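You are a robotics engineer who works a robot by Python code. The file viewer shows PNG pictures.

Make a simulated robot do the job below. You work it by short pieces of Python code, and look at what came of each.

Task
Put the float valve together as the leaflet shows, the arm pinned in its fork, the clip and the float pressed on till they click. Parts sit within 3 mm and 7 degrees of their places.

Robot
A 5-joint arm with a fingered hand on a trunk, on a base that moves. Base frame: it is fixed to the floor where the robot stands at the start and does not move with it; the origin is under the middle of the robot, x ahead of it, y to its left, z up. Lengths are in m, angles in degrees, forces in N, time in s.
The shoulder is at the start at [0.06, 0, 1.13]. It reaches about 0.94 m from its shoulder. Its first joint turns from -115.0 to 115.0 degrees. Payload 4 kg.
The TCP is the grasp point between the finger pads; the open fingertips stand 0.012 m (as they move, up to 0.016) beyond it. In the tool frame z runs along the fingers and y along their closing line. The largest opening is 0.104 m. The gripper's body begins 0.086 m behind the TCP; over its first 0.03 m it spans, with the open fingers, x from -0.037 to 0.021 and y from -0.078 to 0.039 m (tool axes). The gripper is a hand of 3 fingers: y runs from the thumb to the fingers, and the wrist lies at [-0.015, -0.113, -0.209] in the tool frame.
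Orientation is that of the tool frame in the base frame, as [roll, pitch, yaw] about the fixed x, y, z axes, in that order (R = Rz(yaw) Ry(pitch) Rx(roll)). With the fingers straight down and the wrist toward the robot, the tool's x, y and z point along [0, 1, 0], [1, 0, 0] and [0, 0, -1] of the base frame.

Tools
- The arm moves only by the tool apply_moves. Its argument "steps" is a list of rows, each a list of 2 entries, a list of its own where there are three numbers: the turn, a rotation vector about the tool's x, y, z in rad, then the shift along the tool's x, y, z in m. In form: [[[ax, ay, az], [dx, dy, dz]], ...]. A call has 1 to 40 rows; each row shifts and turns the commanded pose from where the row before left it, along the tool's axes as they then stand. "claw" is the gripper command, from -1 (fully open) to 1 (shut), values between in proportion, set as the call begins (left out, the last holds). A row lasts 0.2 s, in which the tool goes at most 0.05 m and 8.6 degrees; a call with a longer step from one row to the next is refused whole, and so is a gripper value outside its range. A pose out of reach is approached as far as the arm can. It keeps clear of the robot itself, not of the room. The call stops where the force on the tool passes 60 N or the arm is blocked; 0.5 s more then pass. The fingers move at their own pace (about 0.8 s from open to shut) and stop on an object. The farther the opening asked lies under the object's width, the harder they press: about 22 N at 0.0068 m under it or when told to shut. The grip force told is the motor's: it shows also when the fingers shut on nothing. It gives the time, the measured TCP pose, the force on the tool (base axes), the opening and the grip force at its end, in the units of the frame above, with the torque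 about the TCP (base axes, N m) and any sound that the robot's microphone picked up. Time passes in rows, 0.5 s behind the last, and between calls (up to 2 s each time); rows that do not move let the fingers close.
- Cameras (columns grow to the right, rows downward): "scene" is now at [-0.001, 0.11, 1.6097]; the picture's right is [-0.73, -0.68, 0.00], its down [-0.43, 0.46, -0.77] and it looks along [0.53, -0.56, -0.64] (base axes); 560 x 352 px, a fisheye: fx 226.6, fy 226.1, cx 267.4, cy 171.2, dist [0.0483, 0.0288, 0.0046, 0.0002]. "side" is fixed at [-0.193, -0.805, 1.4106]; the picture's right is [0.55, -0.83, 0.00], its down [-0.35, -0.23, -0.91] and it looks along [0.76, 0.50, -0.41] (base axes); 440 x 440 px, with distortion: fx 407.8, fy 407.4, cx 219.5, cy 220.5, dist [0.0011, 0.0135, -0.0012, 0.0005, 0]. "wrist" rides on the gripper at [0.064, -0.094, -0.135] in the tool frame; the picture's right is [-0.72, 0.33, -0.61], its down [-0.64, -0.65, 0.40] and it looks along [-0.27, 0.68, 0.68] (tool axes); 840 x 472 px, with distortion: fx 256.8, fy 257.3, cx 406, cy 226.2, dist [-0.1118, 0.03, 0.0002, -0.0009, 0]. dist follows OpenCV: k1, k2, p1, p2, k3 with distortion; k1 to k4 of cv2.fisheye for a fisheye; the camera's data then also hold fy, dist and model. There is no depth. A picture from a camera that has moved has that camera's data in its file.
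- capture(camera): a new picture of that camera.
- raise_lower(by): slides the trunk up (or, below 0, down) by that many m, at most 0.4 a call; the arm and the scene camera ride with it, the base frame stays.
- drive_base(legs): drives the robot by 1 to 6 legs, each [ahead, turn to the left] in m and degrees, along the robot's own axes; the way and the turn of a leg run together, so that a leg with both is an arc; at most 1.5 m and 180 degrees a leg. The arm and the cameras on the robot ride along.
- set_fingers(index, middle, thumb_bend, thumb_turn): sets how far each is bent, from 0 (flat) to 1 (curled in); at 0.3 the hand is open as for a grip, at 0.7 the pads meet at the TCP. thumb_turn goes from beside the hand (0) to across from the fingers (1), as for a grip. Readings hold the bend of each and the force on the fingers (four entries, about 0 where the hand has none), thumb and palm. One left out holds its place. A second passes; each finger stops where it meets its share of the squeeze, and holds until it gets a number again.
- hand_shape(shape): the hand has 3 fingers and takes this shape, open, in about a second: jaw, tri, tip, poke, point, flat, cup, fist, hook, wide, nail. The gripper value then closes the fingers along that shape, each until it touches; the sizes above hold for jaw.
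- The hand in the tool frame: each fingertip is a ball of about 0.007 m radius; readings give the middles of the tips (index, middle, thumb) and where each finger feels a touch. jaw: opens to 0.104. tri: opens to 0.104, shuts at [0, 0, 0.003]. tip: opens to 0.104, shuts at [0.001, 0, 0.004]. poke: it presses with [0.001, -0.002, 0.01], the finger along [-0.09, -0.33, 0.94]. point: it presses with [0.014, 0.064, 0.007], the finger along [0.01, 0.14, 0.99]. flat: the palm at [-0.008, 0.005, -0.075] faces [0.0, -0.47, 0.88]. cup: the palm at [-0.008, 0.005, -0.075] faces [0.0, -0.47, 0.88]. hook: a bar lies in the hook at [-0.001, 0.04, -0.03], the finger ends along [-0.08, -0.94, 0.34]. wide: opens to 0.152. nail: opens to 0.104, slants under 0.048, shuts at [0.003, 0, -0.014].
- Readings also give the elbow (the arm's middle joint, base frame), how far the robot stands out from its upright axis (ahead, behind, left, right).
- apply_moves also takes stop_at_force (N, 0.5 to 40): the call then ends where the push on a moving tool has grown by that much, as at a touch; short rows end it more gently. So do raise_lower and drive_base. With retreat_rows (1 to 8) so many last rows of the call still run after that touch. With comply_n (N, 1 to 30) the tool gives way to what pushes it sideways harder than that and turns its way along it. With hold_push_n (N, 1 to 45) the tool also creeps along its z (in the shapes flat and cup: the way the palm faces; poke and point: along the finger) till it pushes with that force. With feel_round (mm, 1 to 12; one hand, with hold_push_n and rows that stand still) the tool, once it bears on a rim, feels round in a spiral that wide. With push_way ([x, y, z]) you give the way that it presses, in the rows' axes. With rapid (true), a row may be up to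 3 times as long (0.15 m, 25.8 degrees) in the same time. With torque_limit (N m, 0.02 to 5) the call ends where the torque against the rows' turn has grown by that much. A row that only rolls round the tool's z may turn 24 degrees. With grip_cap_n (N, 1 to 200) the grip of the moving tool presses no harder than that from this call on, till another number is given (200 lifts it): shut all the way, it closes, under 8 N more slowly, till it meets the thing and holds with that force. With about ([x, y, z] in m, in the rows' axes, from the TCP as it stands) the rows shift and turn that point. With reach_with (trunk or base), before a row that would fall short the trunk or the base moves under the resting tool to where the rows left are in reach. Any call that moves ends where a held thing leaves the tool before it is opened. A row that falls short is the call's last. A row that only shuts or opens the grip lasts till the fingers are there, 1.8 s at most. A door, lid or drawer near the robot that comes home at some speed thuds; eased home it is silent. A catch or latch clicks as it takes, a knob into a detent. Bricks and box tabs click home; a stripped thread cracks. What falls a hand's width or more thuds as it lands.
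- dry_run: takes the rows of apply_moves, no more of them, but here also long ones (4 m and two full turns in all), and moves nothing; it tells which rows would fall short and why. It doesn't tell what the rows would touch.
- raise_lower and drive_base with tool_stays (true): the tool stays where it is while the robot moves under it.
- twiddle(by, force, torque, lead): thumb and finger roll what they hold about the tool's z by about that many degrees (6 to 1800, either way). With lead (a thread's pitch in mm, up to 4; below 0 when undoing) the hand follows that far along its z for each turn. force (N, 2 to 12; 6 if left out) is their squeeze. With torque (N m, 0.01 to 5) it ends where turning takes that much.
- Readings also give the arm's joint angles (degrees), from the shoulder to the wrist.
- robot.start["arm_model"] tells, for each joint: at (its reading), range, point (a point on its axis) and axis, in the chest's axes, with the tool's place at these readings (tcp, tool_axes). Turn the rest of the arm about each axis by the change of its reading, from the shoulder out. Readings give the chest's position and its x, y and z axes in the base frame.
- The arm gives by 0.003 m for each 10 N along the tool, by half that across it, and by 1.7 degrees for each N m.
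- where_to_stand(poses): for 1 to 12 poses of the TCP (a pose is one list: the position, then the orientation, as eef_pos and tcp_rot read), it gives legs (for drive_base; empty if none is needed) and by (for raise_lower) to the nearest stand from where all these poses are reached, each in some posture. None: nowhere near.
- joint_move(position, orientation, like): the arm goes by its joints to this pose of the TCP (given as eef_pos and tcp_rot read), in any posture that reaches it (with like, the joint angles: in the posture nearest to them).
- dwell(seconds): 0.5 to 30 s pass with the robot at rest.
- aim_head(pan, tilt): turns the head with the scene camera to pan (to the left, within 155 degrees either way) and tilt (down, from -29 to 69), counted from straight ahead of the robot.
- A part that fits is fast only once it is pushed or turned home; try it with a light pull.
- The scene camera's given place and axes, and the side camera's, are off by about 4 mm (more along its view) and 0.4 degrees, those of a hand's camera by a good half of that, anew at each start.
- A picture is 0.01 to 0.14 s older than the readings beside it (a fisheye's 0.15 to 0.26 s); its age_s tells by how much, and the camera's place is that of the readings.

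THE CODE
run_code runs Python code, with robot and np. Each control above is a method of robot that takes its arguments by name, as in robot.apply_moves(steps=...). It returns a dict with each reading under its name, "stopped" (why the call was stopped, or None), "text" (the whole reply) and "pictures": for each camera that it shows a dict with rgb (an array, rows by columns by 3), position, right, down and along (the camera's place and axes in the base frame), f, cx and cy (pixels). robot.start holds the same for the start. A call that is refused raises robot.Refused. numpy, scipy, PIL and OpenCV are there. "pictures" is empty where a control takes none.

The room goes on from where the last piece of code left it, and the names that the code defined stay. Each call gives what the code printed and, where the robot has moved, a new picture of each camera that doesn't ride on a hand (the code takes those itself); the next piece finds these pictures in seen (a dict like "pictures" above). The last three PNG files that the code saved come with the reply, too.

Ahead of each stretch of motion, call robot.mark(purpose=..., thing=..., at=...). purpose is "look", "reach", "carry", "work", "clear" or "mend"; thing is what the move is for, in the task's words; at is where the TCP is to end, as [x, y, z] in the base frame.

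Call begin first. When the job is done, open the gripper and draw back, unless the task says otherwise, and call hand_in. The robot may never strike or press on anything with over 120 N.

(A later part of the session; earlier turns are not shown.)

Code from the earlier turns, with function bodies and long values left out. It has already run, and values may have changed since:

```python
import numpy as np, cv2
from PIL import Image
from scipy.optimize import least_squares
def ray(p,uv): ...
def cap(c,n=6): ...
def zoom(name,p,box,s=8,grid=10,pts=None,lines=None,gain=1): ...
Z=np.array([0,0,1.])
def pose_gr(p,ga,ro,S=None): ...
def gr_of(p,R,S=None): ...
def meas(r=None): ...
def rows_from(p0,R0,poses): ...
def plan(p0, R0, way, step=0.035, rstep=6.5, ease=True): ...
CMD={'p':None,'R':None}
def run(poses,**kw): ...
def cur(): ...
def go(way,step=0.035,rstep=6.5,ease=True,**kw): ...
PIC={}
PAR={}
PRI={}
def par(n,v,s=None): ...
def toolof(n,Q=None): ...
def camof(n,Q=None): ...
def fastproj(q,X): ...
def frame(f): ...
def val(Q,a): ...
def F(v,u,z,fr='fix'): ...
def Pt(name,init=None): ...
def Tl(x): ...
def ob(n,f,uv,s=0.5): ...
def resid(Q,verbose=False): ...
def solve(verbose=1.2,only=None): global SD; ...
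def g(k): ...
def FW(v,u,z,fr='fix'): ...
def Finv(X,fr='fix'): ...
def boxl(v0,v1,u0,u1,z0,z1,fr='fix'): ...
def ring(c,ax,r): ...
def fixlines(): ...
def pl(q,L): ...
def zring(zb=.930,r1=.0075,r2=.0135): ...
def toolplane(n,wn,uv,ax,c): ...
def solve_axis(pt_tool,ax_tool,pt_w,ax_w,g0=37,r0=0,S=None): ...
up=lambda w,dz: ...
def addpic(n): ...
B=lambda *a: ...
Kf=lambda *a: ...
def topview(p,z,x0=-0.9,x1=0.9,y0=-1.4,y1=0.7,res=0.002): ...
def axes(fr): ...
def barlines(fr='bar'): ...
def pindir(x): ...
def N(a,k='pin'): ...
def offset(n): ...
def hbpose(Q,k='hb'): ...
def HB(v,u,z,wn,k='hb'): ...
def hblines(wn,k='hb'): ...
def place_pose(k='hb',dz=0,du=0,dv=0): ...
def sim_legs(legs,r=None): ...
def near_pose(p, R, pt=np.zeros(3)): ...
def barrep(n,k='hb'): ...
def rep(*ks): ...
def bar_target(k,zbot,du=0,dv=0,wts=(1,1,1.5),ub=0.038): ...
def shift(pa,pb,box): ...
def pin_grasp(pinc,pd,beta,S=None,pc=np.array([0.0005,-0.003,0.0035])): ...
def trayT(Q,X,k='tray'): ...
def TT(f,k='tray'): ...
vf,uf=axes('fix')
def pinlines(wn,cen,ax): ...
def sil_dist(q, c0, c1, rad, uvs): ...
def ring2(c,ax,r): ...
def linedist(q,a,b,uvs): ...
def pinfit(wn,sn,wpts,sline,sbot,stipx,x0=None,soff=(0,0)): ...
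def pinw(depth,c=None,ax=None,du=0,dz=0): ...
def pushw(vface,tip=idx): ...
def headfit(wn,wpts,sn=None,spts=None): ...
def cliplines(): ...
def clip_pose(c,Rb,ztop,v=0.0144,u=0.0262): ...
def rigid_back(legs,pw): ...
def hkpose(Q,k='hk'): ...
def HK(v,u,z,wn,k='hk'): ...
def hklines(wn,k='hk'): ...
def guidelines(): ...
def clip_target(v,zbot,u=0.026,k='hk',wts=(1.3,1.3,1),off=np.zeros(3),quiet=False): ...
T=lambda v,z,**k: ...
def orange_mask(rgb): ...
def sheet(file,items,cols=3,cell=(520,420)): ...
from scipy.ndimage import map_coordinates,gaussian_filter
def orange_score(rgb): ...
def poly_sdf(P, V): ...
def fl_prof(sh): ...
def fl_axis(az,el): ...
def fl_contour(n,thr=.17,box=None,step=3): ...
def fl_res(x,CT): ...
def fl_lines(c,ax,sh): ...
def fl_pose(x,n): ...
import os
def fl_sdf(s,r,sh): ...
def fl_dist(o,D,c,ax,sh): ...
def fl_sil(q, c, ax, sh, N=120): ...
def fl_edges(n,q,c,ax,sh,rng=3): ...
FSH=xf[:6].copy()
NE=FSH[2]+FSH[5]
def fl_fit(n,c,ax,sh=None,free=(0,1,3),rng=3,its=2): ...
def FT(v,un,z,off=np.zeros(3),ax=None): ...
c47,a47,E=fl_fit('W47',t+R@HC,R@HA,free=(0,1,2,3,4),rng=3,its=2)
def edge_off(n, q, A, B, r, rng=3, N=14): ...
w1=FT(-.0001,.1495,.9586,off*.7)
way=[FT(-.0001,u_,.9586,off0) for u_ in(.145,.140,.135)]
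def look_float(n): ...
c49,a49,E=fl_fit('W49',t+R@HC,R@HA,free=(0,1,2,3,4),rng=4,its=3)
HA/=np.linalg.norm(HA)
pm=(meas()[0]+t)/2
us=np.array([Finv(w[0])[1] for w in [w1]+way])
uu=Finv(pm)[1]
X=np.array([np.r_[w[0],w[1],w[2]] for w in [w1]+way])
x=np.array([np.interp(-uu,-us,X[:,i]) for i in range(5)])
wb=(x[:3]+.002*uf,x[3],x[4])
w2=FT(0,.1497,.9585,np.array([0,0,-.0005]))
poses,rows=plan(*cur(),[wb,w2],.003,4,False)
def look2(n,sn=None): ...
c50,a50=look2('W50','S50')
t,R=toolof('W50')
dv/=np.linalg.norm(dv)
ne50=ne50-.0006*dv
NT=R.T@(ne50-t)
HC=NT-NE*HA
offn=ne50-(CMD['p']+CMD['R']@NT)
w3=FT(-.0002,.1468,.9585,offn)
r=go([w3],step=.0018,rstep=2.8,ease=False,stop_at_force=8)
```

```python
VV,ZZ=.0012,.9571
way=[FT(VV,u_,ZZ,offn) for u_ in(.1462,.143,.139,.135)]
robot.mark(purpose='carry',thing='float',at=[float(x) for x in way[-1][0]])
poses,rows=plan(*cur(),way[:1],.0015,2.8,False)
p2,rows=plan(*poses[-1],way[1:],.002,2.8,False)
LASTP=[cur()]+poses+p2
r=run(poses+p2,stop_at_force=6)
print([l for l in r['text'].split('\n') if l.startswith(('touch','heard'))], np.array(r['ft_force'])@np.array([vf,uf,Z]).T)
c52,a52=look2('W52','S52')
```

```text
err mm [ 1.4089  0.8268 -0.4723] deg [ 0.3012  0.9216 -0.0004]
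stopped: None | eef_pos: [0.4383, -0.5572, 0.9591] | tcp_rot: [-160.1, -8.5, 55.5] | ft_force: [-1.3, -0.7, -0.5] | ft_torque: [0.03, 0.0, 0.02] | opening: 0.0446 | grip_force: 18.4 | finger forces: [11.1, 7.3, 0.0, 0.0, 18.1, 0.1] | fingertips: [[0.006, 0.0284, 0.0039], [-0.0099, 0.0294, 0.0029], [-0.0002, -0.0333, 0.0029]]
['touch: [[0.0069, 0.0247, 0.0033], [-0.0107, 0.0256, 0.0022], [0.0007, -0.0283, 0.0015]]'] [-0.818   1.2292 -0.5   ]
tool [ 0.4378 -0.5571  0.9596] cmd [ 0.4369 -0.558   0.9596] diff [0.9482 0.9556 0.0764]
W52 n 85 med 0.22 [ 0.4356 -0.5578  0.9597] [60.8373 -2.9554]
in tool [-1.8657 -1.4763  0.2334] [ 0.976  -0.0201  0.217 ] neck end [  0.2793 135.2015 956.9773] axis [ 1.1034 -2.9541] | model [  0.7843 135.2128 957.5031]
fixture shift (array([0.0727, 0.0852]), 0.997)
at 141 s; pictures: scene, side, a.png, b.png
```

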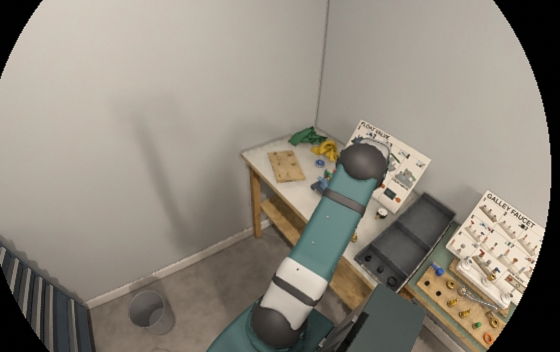

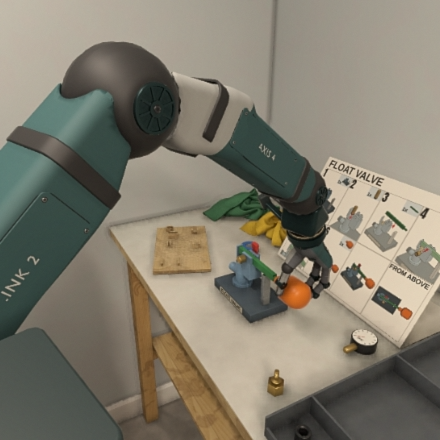

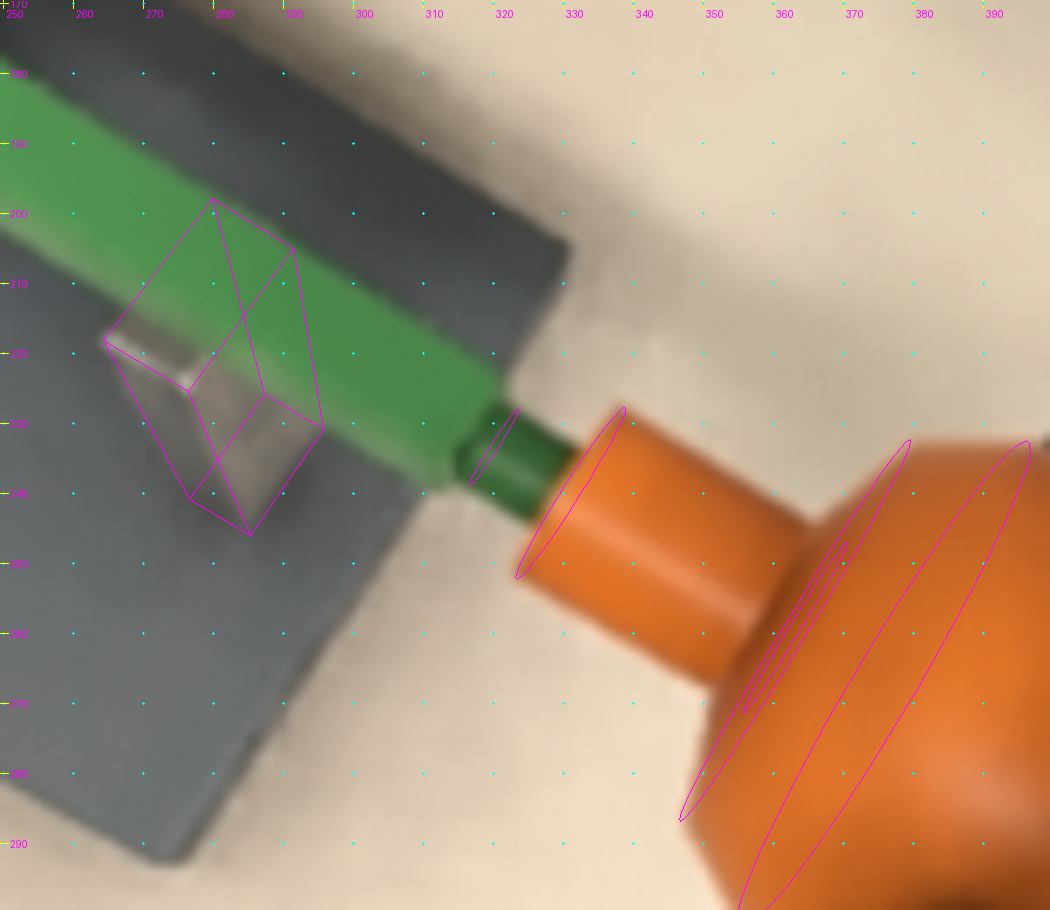

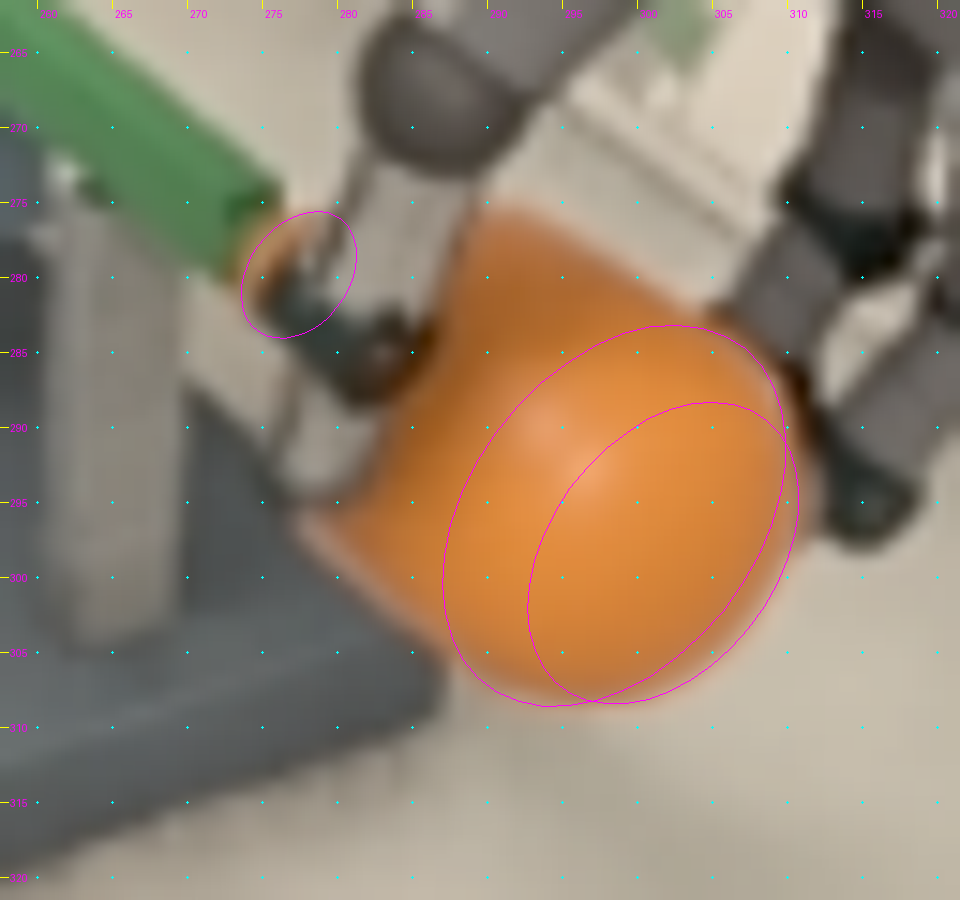

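```python
way=[FT(VV,u_,ZZ,offn) for u_ in(.130,.125,.120)]
robot.mark(purpose='work',thing='float',at=[float(x) for x in way[-1][0]])
poses,rows=plan(*cur(),way,.002,2.8,False)
LASTP=[cur()]+poses
r=run(poses,stop_at_force=15)
print([l for l in r['text'].split('\n') if l.startswith(('touch','heard'))], np.array(r['ft_force'])@np.array([vf,uf,Z]).T)
c53,a53=look2('W53','S53')
```

```text
err mm [-0.0862 -3.5892  1.031 ] deg [0.1962 1.212  0.121 ]
stopped: None | eef_pos: [0.4439, -0.5484, 0.9606] | tcp_rot: [-158.6, -8.1, 55.4] | ft_force: [-3.5, -8.1, -1.1] | ft_torque: [-0.01, 0.01, -0.03] | opening: 0.0448 | grip_force: 18.5 | finger forces: [11.1, 8.1, 0.0, 0.0, 18.6, 0.0] | fingertips: [[0.006, 0.0284, 0.0039], [-0.0115, 0.0305, 0.0034], [-0.002, -0.0315, 0.0031]]
['touch: [[0.0055, 0.0246, 0.0031], [-0.0105, 0.0254, 0.002], [-0.0009, -0.0275, 0.0018]]', 'heard: snap'] [ 0.7213  8.7943 -1.1   ]
tool [ 0.4435 -0.5491  0.9598] cmd [ 0.444  -0.5448  0.9596] diff [-0.4623 -4.274   0.2663]
W53 n 84 med 0.27 [ 0.4404 -0.5515  0.9602] [61.8773 -0.529 ]
in tool [-3.6576 -1.4363 -0.341 ] [ 0.9824 -0.0521  0.1795] neck end [  0.6328 127.2676 959.6765] axis [ 0.065 -0.529] | model [  1.9546 125.5009 957.4823]
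fixture shift (array([0.0905, 0.0729]), 0.997)
at 143 s; pictures: scene, side, a.png, b.png
```

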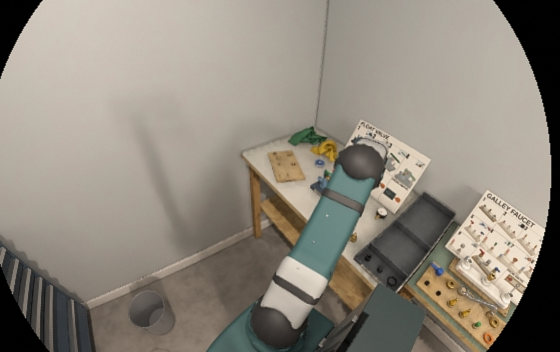

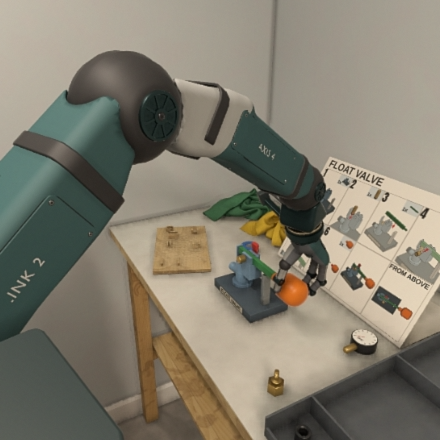

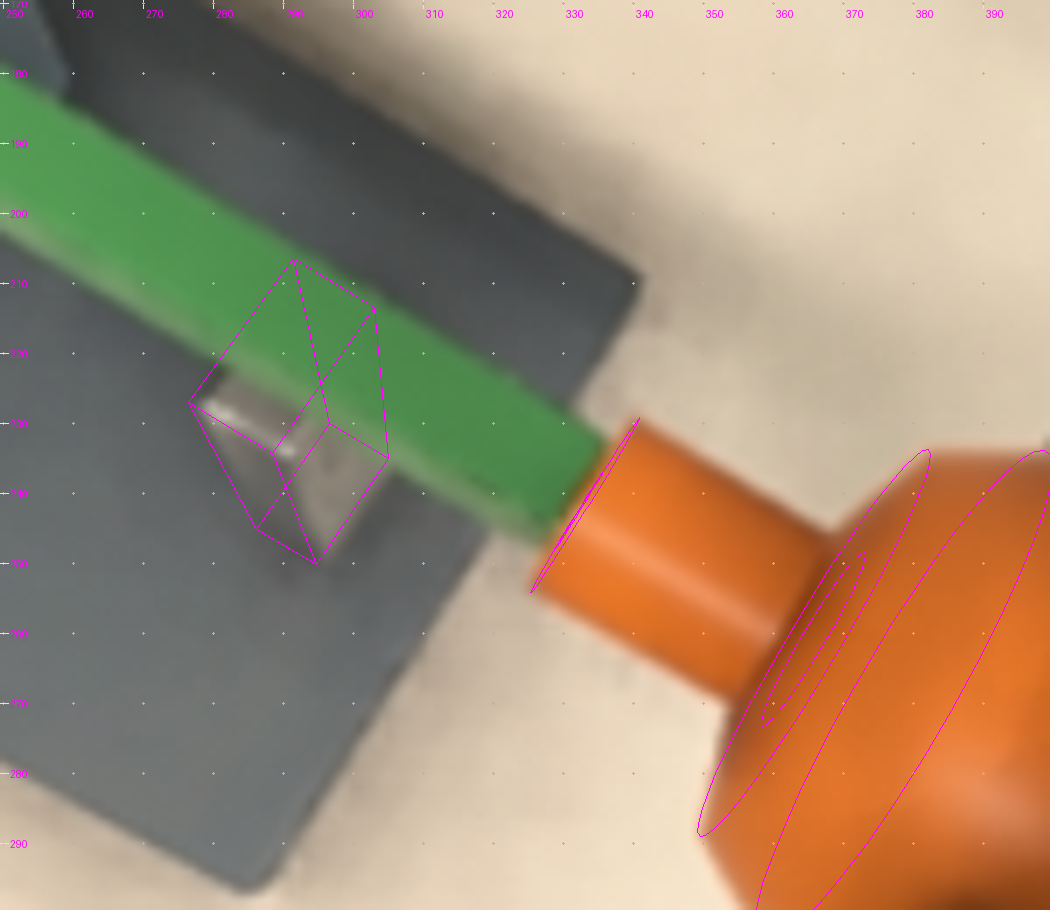

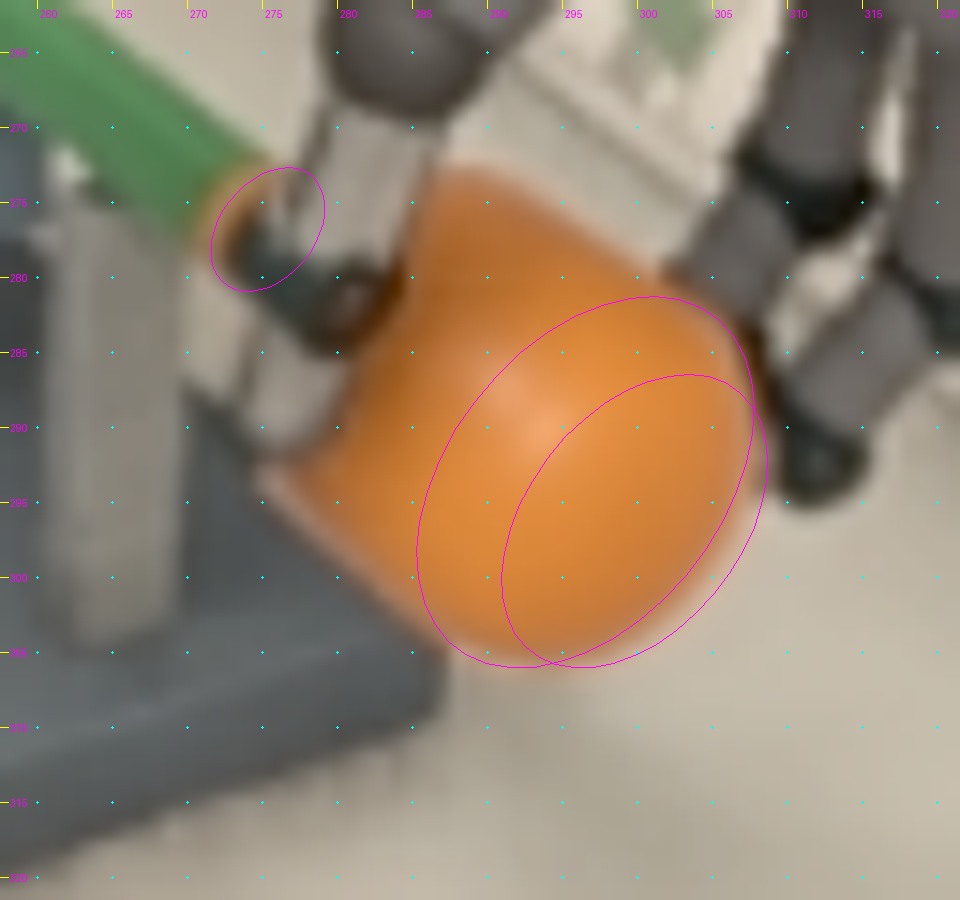

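```python
w4=FT(.0008,.1285,.9575,offn)
robot.mark(purpose='work',thing='float',at=[float(x) for x in w4[0]])
poses,rows=plan(*cur(),[w4],.002,2.8,True)
r=run(poses+[poses[-1]]*3)
print([l for l in r['text'].split('\n') if l.startswith(('touch','heard','mean'))], np.array(r['mean force'])@np.array([vf,uf,Z]).T)
```

```text
err mm [ 0.2812  1.315  -0.0705] deg [0.0827 0.9807 0.1031]
stopped: None | eef_pos: [0.4399, -0.5508, 0.9599] | tcp_rot: [-159.4, -8.2, 55.5] | ft_force: [0.9, 3.2, 0.0] | ft_torque: [0.06, -0.03, 0.08] | opening: 0.0448 | grip_force: 19.0 | finger forces: [10.8, 6.8, 0.1, 0.1, 18.0, 0.0] | fingertips: [[0.0066, 0.0297, 0.0042], [-0.0103, 0.029, 0.003], [0.0016, -0.0327, 0.003]]
['mean force: [0.44, 2.06, 0.2]', 'touch: [[0.0069, 0.0255, 0.0036], [-0.011, 0.0254, 0.0015], [0.0008, -0.0273, 0.0022]]'] [-0.5807 -2.0249  0.2   ]
at 145 s; pictures: scene, side
```

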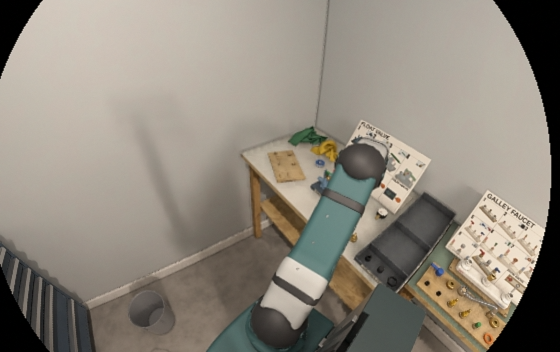

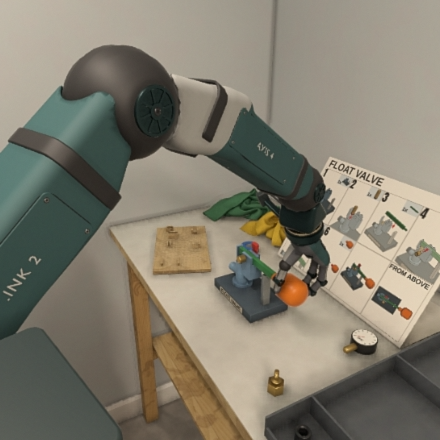

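```python
w5=FT(.0006,.127,.9573,offn);pz=(w5[0],pose_gr(*w5));zt=pz[1][:,2];print(zt)
wa=(w5[0]-.045*zt,w5[1],w5[2])
wb=(w5[0]-.085*vf+np.array([0,0,.115]),w5[1]+4,w5[2])
poses,rows=plan(*pz,[wa,wb],.025,6.5,True)
print(robot.dry_run(steps=rows_from(*cur(),[pz]+poses))['text'][:200])
robot.mark(purpose='clear',thing='float',at=[float(x) for x in wb[0]])
r=run([pz,pz,pz]+poses,claw=-1)
print([l for l in r['text'].split('\n') if l.startswith(('touch','heard'))])
addpic('W54');PRI['eW54']=PRI['eW30'];PIC['S54']=cap('side',8)
zoom('a.png',PIC['W54'],(0,0,840,472),s=1.8,grid=50)
zoom('b.png',PIC['S54'],(200,215,330,330),s=8)
print('fixture shift',shift(PIC['S20'],PIC['S54'],(212,272,262,325)))
```

```text
[-0.1985  0.3087 -0.9302]
every row is in reach
fingertips at the last pose, as now bent (base frame): [[0.395, -0.518, 1.065], [0.386, -0.533, 1.063], [0.34, -0.496, 1.083]]
err mm [ 2.2611 -0.6827  2.3296] deg [ 0.0728  0.7326 -0.1815]
stopped: None | eef_pos: [0.3674, -0.5114, 1.0771] | tcp_rot: [-163.2, -10.1, 58.8] | ft_force: [-0.1, -0.2, 0.9] | ft_torque: [0.03, -0.01, 0.01] | opening: 0.0981 | grip_force: 0.1 | finger forces: [0.0, 0.0, 0.0, 0.0, 0.0, 0.1] | fingertips: [[0.0062, 0.0574, 0.0026], [-0.011, 0.0584, 0.0043], [0.0002, -0.0601, 0.0026]]
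[]
tool [ 0.3674 -0.5114  1.0778] cmd [ 0.3651 -0.5107  1.0748] diff [ 2.2758 -0.634   3.0153]
fixture shift (array([0.0573, 0.0519]), 0.998)
at 148 s; pictures: scene, side, a.png, b.png
```

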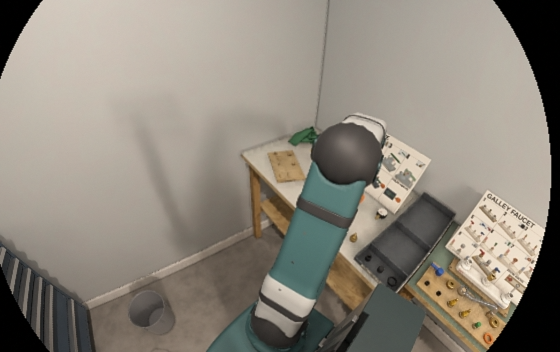

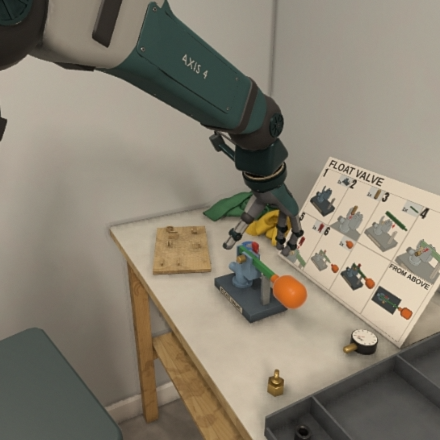

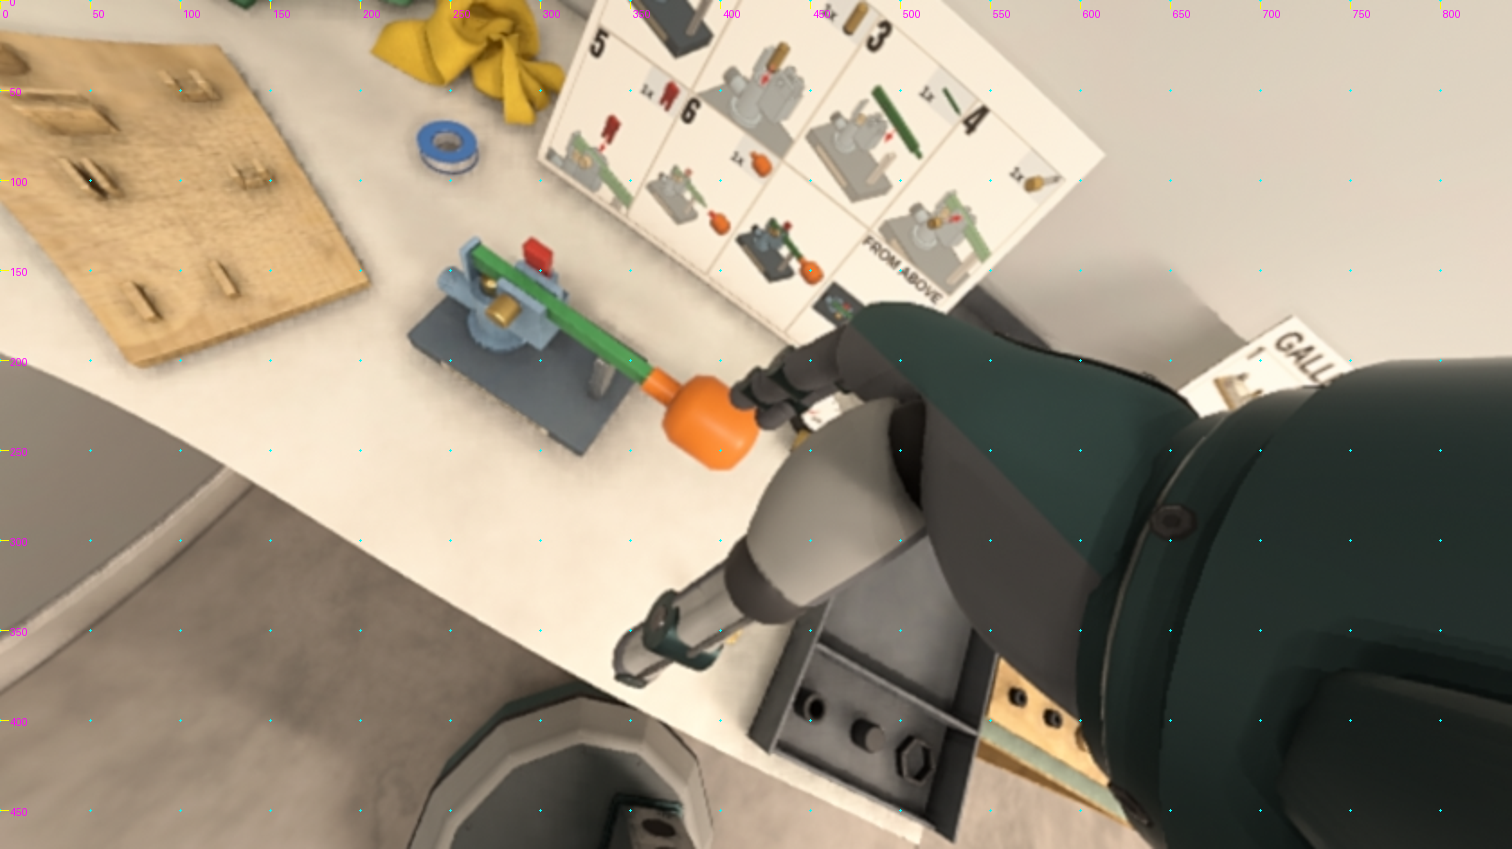

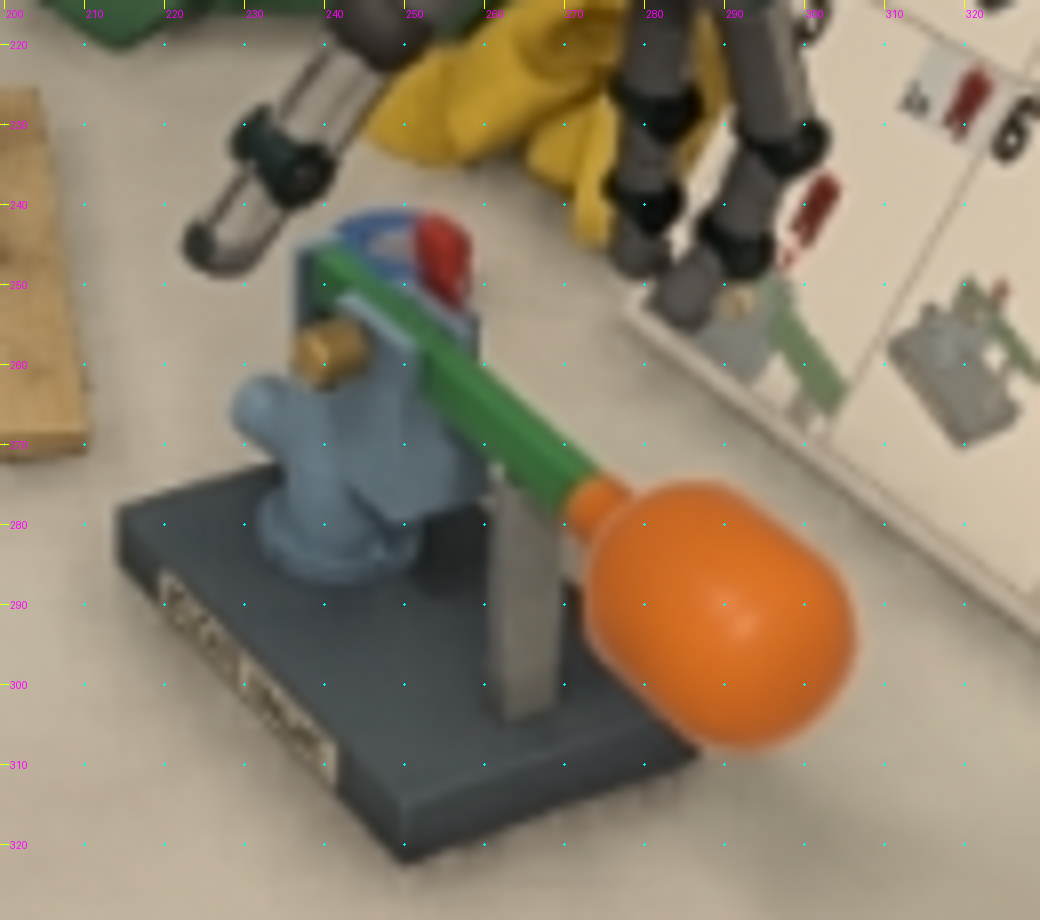

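```python
q=camof('W54');c0=FW(0,.1265+NE,.9583)
c54,a54,E=fl_fit('W54',c0,-uf,free=(0,1,3),rng=4,its=3)
print('float centre',np.array(Finv(c54))*1e3,'neck end',np.array(Finv(c54+NE*a54))*1e3,'yaw',np.degrees(a54@vf))
def armlines():
    return boxl(-.0045,.0045,-.0115,.1265,.9508,.9666)
L=pl(q,fixlines()+guidelines()+fl_lines(c0,-uf,FSH)+armlines())
zoom('a.png',PIC['W54'],(235,115,435,275),s=6.5,grid=20,lines=L,gain=1.2)
zoom('b.png',PIC['W54'],(235,115,435,275),s=6.5,grid=0,gain=1.2)
qs=camof('S54')
W=Image.new('RGB',(1600,880))
zoom('_t.png',PIC['S54'],(230,232,310,320),s=10,lines=pl(qs,fixlines()+fl_lines(c0,-uf,FSH)+armlines()));W.paste(Image.open('_t.png'),(0,0))
zoom('_t.png',PIC['S40'],(230,232,310,320),s=10,lines=pl(qs,fixlines()+armlines()));W.paste(Image.open('_t.png'),(800,0));W.save('c.png');os.remove('_t.png')
for nm,b in(('clip',(250,238,262,255)),('pin',(234,252,248,265)),('arm mid',(252,256,268,272))):
    try: print(nm,shift(PIC['S40'],PIC['S54'],b))
    except Exception as e: print(nm,e)
```

```text
W54 n 78 med 0.24 [ 0.4366 -0.5494  0.9583] [60.4357 -0.    ]
float centre [ -3.7843 179.1355 958.3   ] neck end [ -2.4195 127.2456 958.3   ] yaw 1.506425030225518
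clip (array([0.0732, 0.082 ]), 0.992)
pin (array([-0.0045, -0.0224]), 0.989)
arm mid (array([0.1329, 0.599 ]), 0.993)
at 148 s; pictures: a.png, b.png, c.png
```

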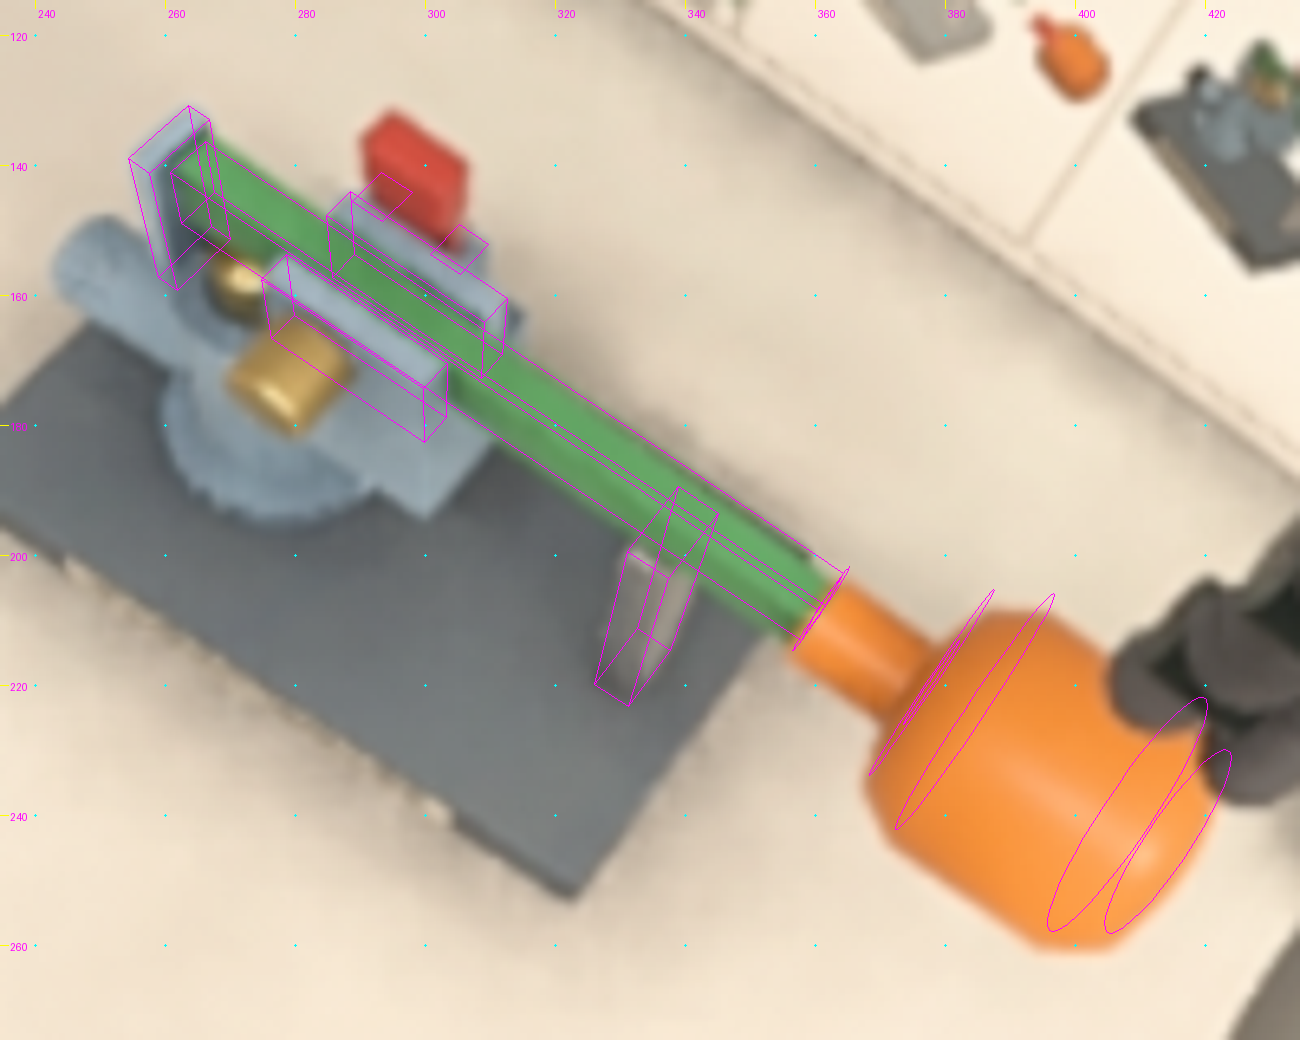

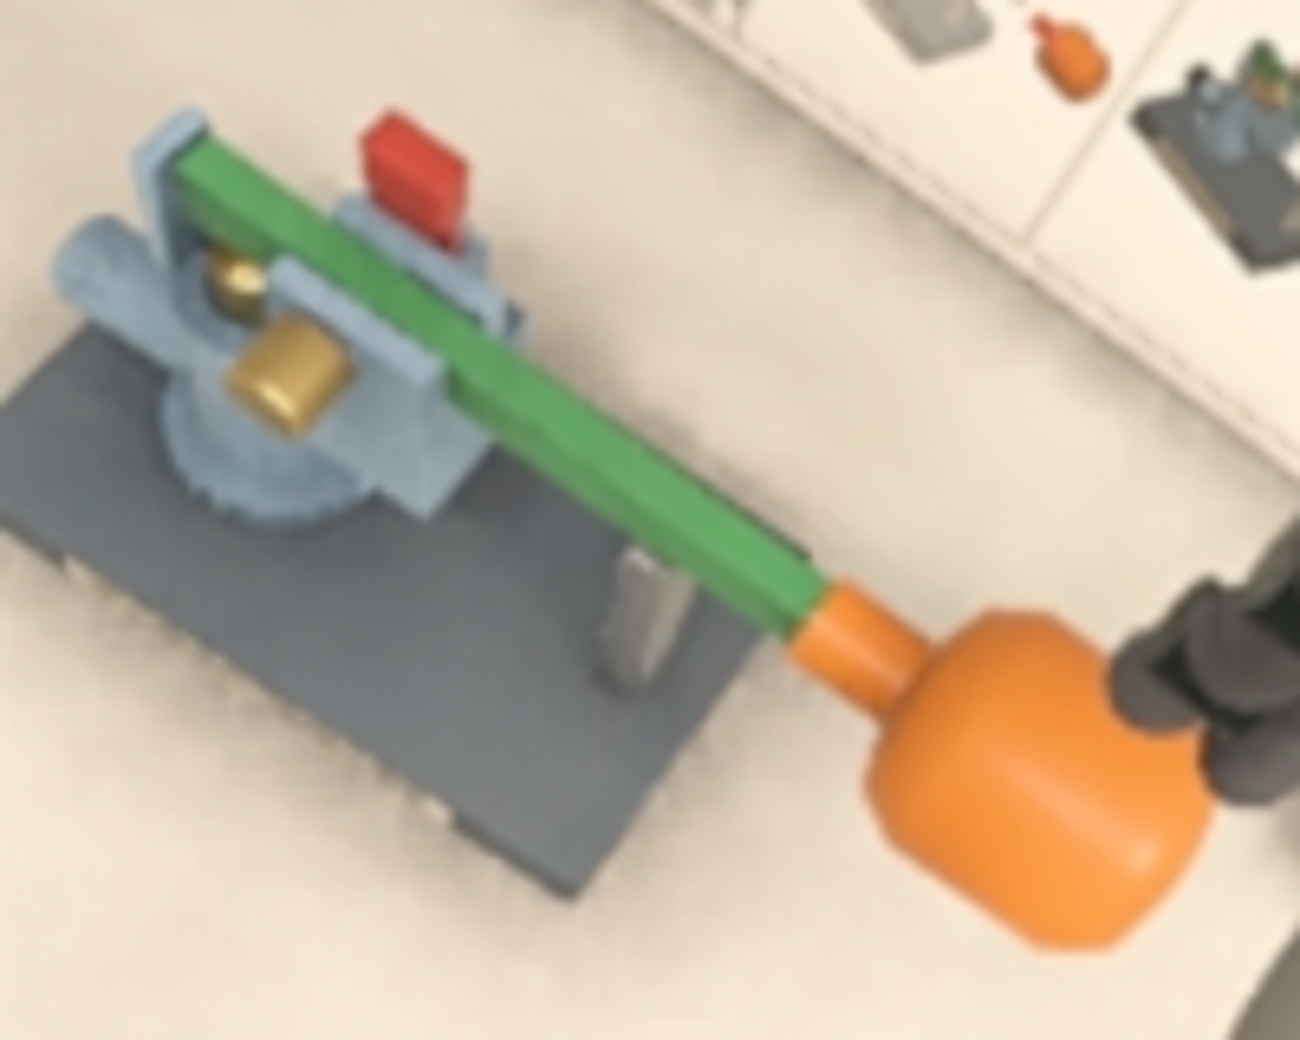

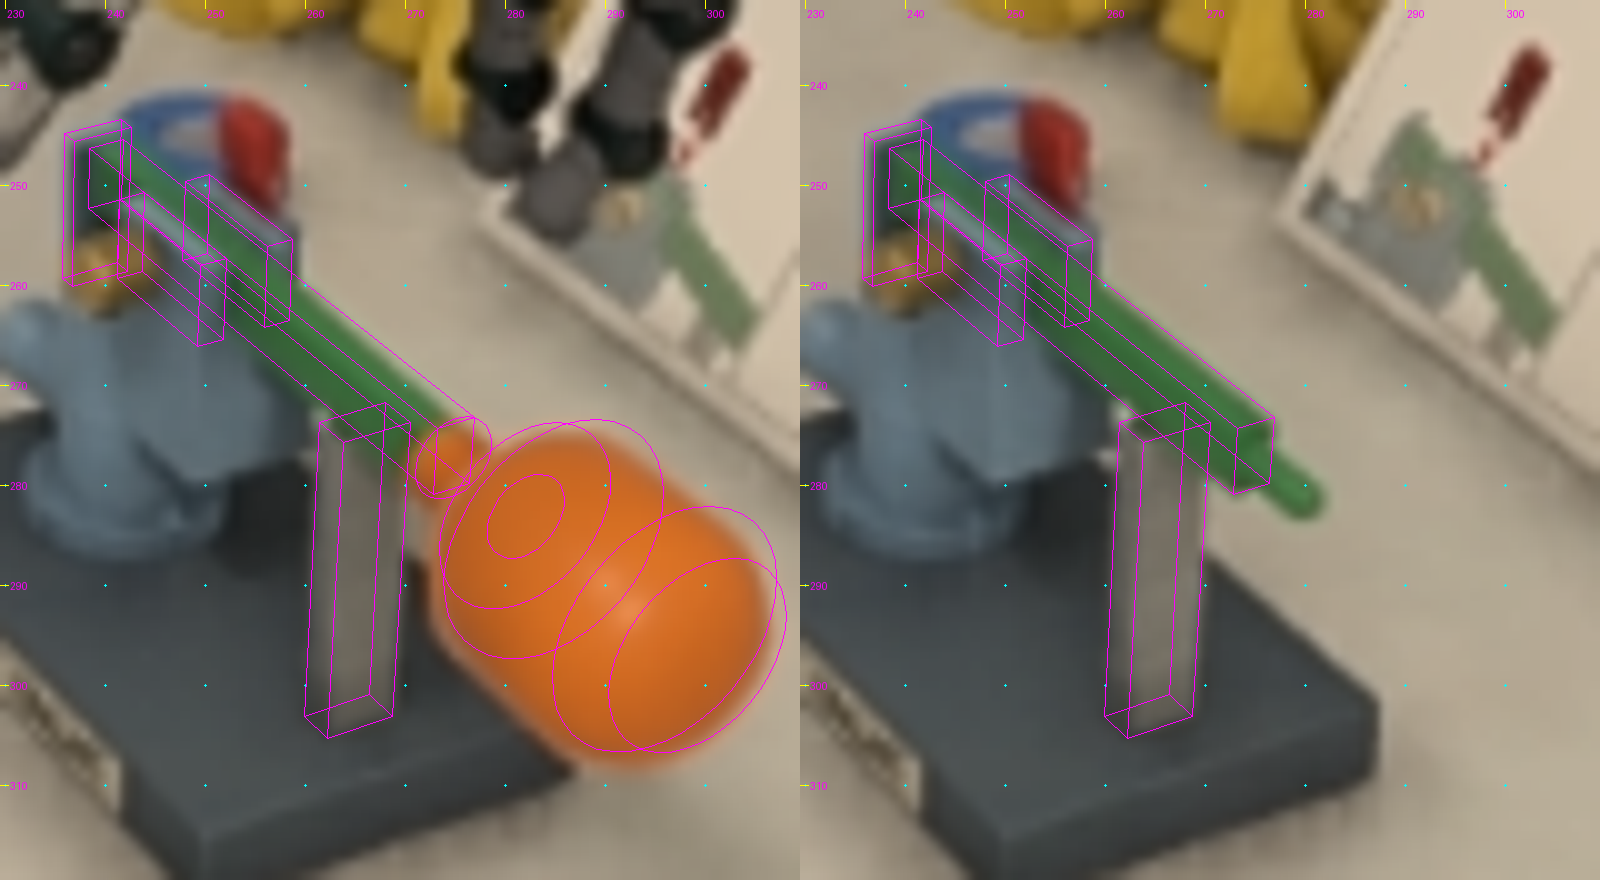

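```python
def joint_fit(wn,sn,c,a,its=3):
    x=np.r_[c,np.arctan2(a[1],a[0]),np.arcsin(a[2])];qs={wn:camof(wn),sn:camof(sn)}
    for it in range(its):
        D={n:ray(q,fl_edges(n,q,x[:3],fl_axis(x[3],x[4]),FSH,rng=3 if it==0 else 2)) for n,q in qs.items()}
        def f(z):
            out=[]
            for i,(n,q) in enumerate(qs.items()):
                d,t0=fl_dist(q['position'],D[n],z[:3],fl_axis(z[3],z[4]),FSH);out.append(d/t0*q['f']-z[5+i])
            return np.concatenate(out+[z[5:]*2])
        s=least_squares(f,np.r_[x,0,0],loss='cauchy',f_scale=.5,x_scale=[.001]*3+[.02]*2+[.3]*2);x=s.x[:5]
    c,a=x[:3],fl_axis(x[3],x[4])
    print({n:len(d) for n,d in D.items()},'med',np.median(np.abs(s.fun)).round(2),'bias',s.x[5:],'centre',np.array(Finv(c))*1e3,'neck',np.array(Finv(c+NE*a))*1e3,'axis',np.degrees([a@vf,a[2]]))
    return c,a
cj,aj=joint_fit('W54','S54',c54,a54)
for wn,sn,c_,a_ in(('W53','S53',c53,a53),('W52','S52',c52,a52),('W47','S47',c47,a47)): joint_fit(wn,sn,c_,a_)
# arm's upper far edge and lower near edge in the side pictures, before and after
def line_off(n,q,A,B,rng=.004,N=20):
    lum=gaussian_filter(PIC[n]['rgb'].astype(float)@[.299,.587,.114],.4);ax=(B-A)/np.linalg.norm(B-A);nn=np.cross(ax,(A+B)/2-q['position']);nn/=np.linalg.norm(nn)
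    if nn[2]<0: nn=-nn
    ts=np.arange(-rng,rng,.00005);P=A+(B-A)*np.linspace(0,1,N)[:,None,None]+ts[None,:,None]*nn
    uv=fastproj(q,P.reshape(-1,3));I=map_coordinates(lum,[uv[:,1],uv[:,0]],order=3).reshape(N,-1).mean(0)
    return ts[np.abs(gaussian_filter(I,4,order=1)).argmax()]*1e3,np.round([nn@vf,nn[2]],2)
for n in('S40','S47','S52','S53','S54'): print(n,line_off(n,camof(n),FW(.0045,.075,.9666),FW(.0045,.105,.9666)))
print({k:round(g(k)*1e3,2) for k in PAR if np.size(PAR[k])==1})
zoom('a.png',PIC['W46'],(385,80,525,175),s=10,grid=0)
zoom('b.png',PIC['W47'],(365,110,465,205),s=11,grid=0)
```

```text
{'W54': 80, 'S54': 35} med 0.16 bias [-0.0788 -0.3879] centre [ -3.313  178.9488 956.749 ] neck [ -3.3414 127.1814 960.5636] axis [-0.0314  4.2106]
{'W53': 86, 'S53': 21} med 0.21 bias [-0.471  -0.5889] centre [  0.2896 179.1139 961.0357] neck [ -0.4619 127.4078 965.5452] axis [-0.8295  4.9776]
{'W52': 85, 'S52': 22} med 0.14 bias [-0.1263 -0.1439] centre [ -0.6854 186.881  959.5422] neck [  0.0736 135.0128 957.6628] axis [ 0.8378 -2.0745]
{'W47': 98, 'S47': 23} med 0.16 bias [-0.2983 -0.0618] centre [ -0.1368 208.4469 960.5423] neck [ -1.5808 156.6817 964.1054] axis [-1.5939  3.933 ]
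S40 (np.float64(-0.70000000000002), array([0.71, 0.71]))
S47 (np.float64(-0.70000000000002), array([0.71, 0.71]))
S52 (np.float64(-1.050000000000018), array([0.71, 0.71]))
S53 (np.float64(0.14999999999997482), array([0.71, 0.71]))
S54 (np.float64(-1.8000000000000134), array([0.71, 0.71]))
{'bw': np.float64(49.11), 'u0': np.float64(-49.1), 'u1': np.float64(113.99), 'zb': np.float64(873.99), 'zt': np.float64(853.5), 'sw': np.float64(7.62), 's0': np.float64(-17.51), 's1': np.float64(-13.0), 'zs': np.float64(968.4), 'c1': np.float64(5.41), 'c2': np.float64(12.0), 'cu0': np.float64(14.07), 'cu1': np.float64(48.07), 'zc': np.float64(967.53), 'pw': np.float64(8.53), 'p0': np.float64(90.52), 'p1': np.float64(99.6), 'zp': np.float64(949.58), 'hu': np.float64(26.36), 'hz': np.float64(959.59), 'zr': np.float64(935.84), 'at': np.float64(4.5), 'az0': np.float64(870.83), 'az1': np.float64(886.55), 'aL': np.float64(137.74), 'aS': np.float64(156.42), 'ahu': np.float64(37.79), 'ahz': np.float64(879.24), 'asz': np.float64(878.87), 'kt': np.float64(4.71), 'kw': np.float64(8.46), 'kz': np.float64(900.76), 'kz0': np.float64(888.48), 'nh': np.float64(-16.02), 'ng0': np.float64(23.75), 'ng1': np.float64(29.58), 'nt': np.float64(36.08), 'gv': np.float64(20.46), 'gu0': np.float64(14.29), 'gl0': np.float64(20.97), 'gl1': np.float64(31.5), 'gu1': np.float64(37.95), 'gz': np.float64(964.84), 'kzb': np.float64(863.37), 'kbt': np.float64(2.1)}
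at 148 s; pictures: a.png, b.png
```

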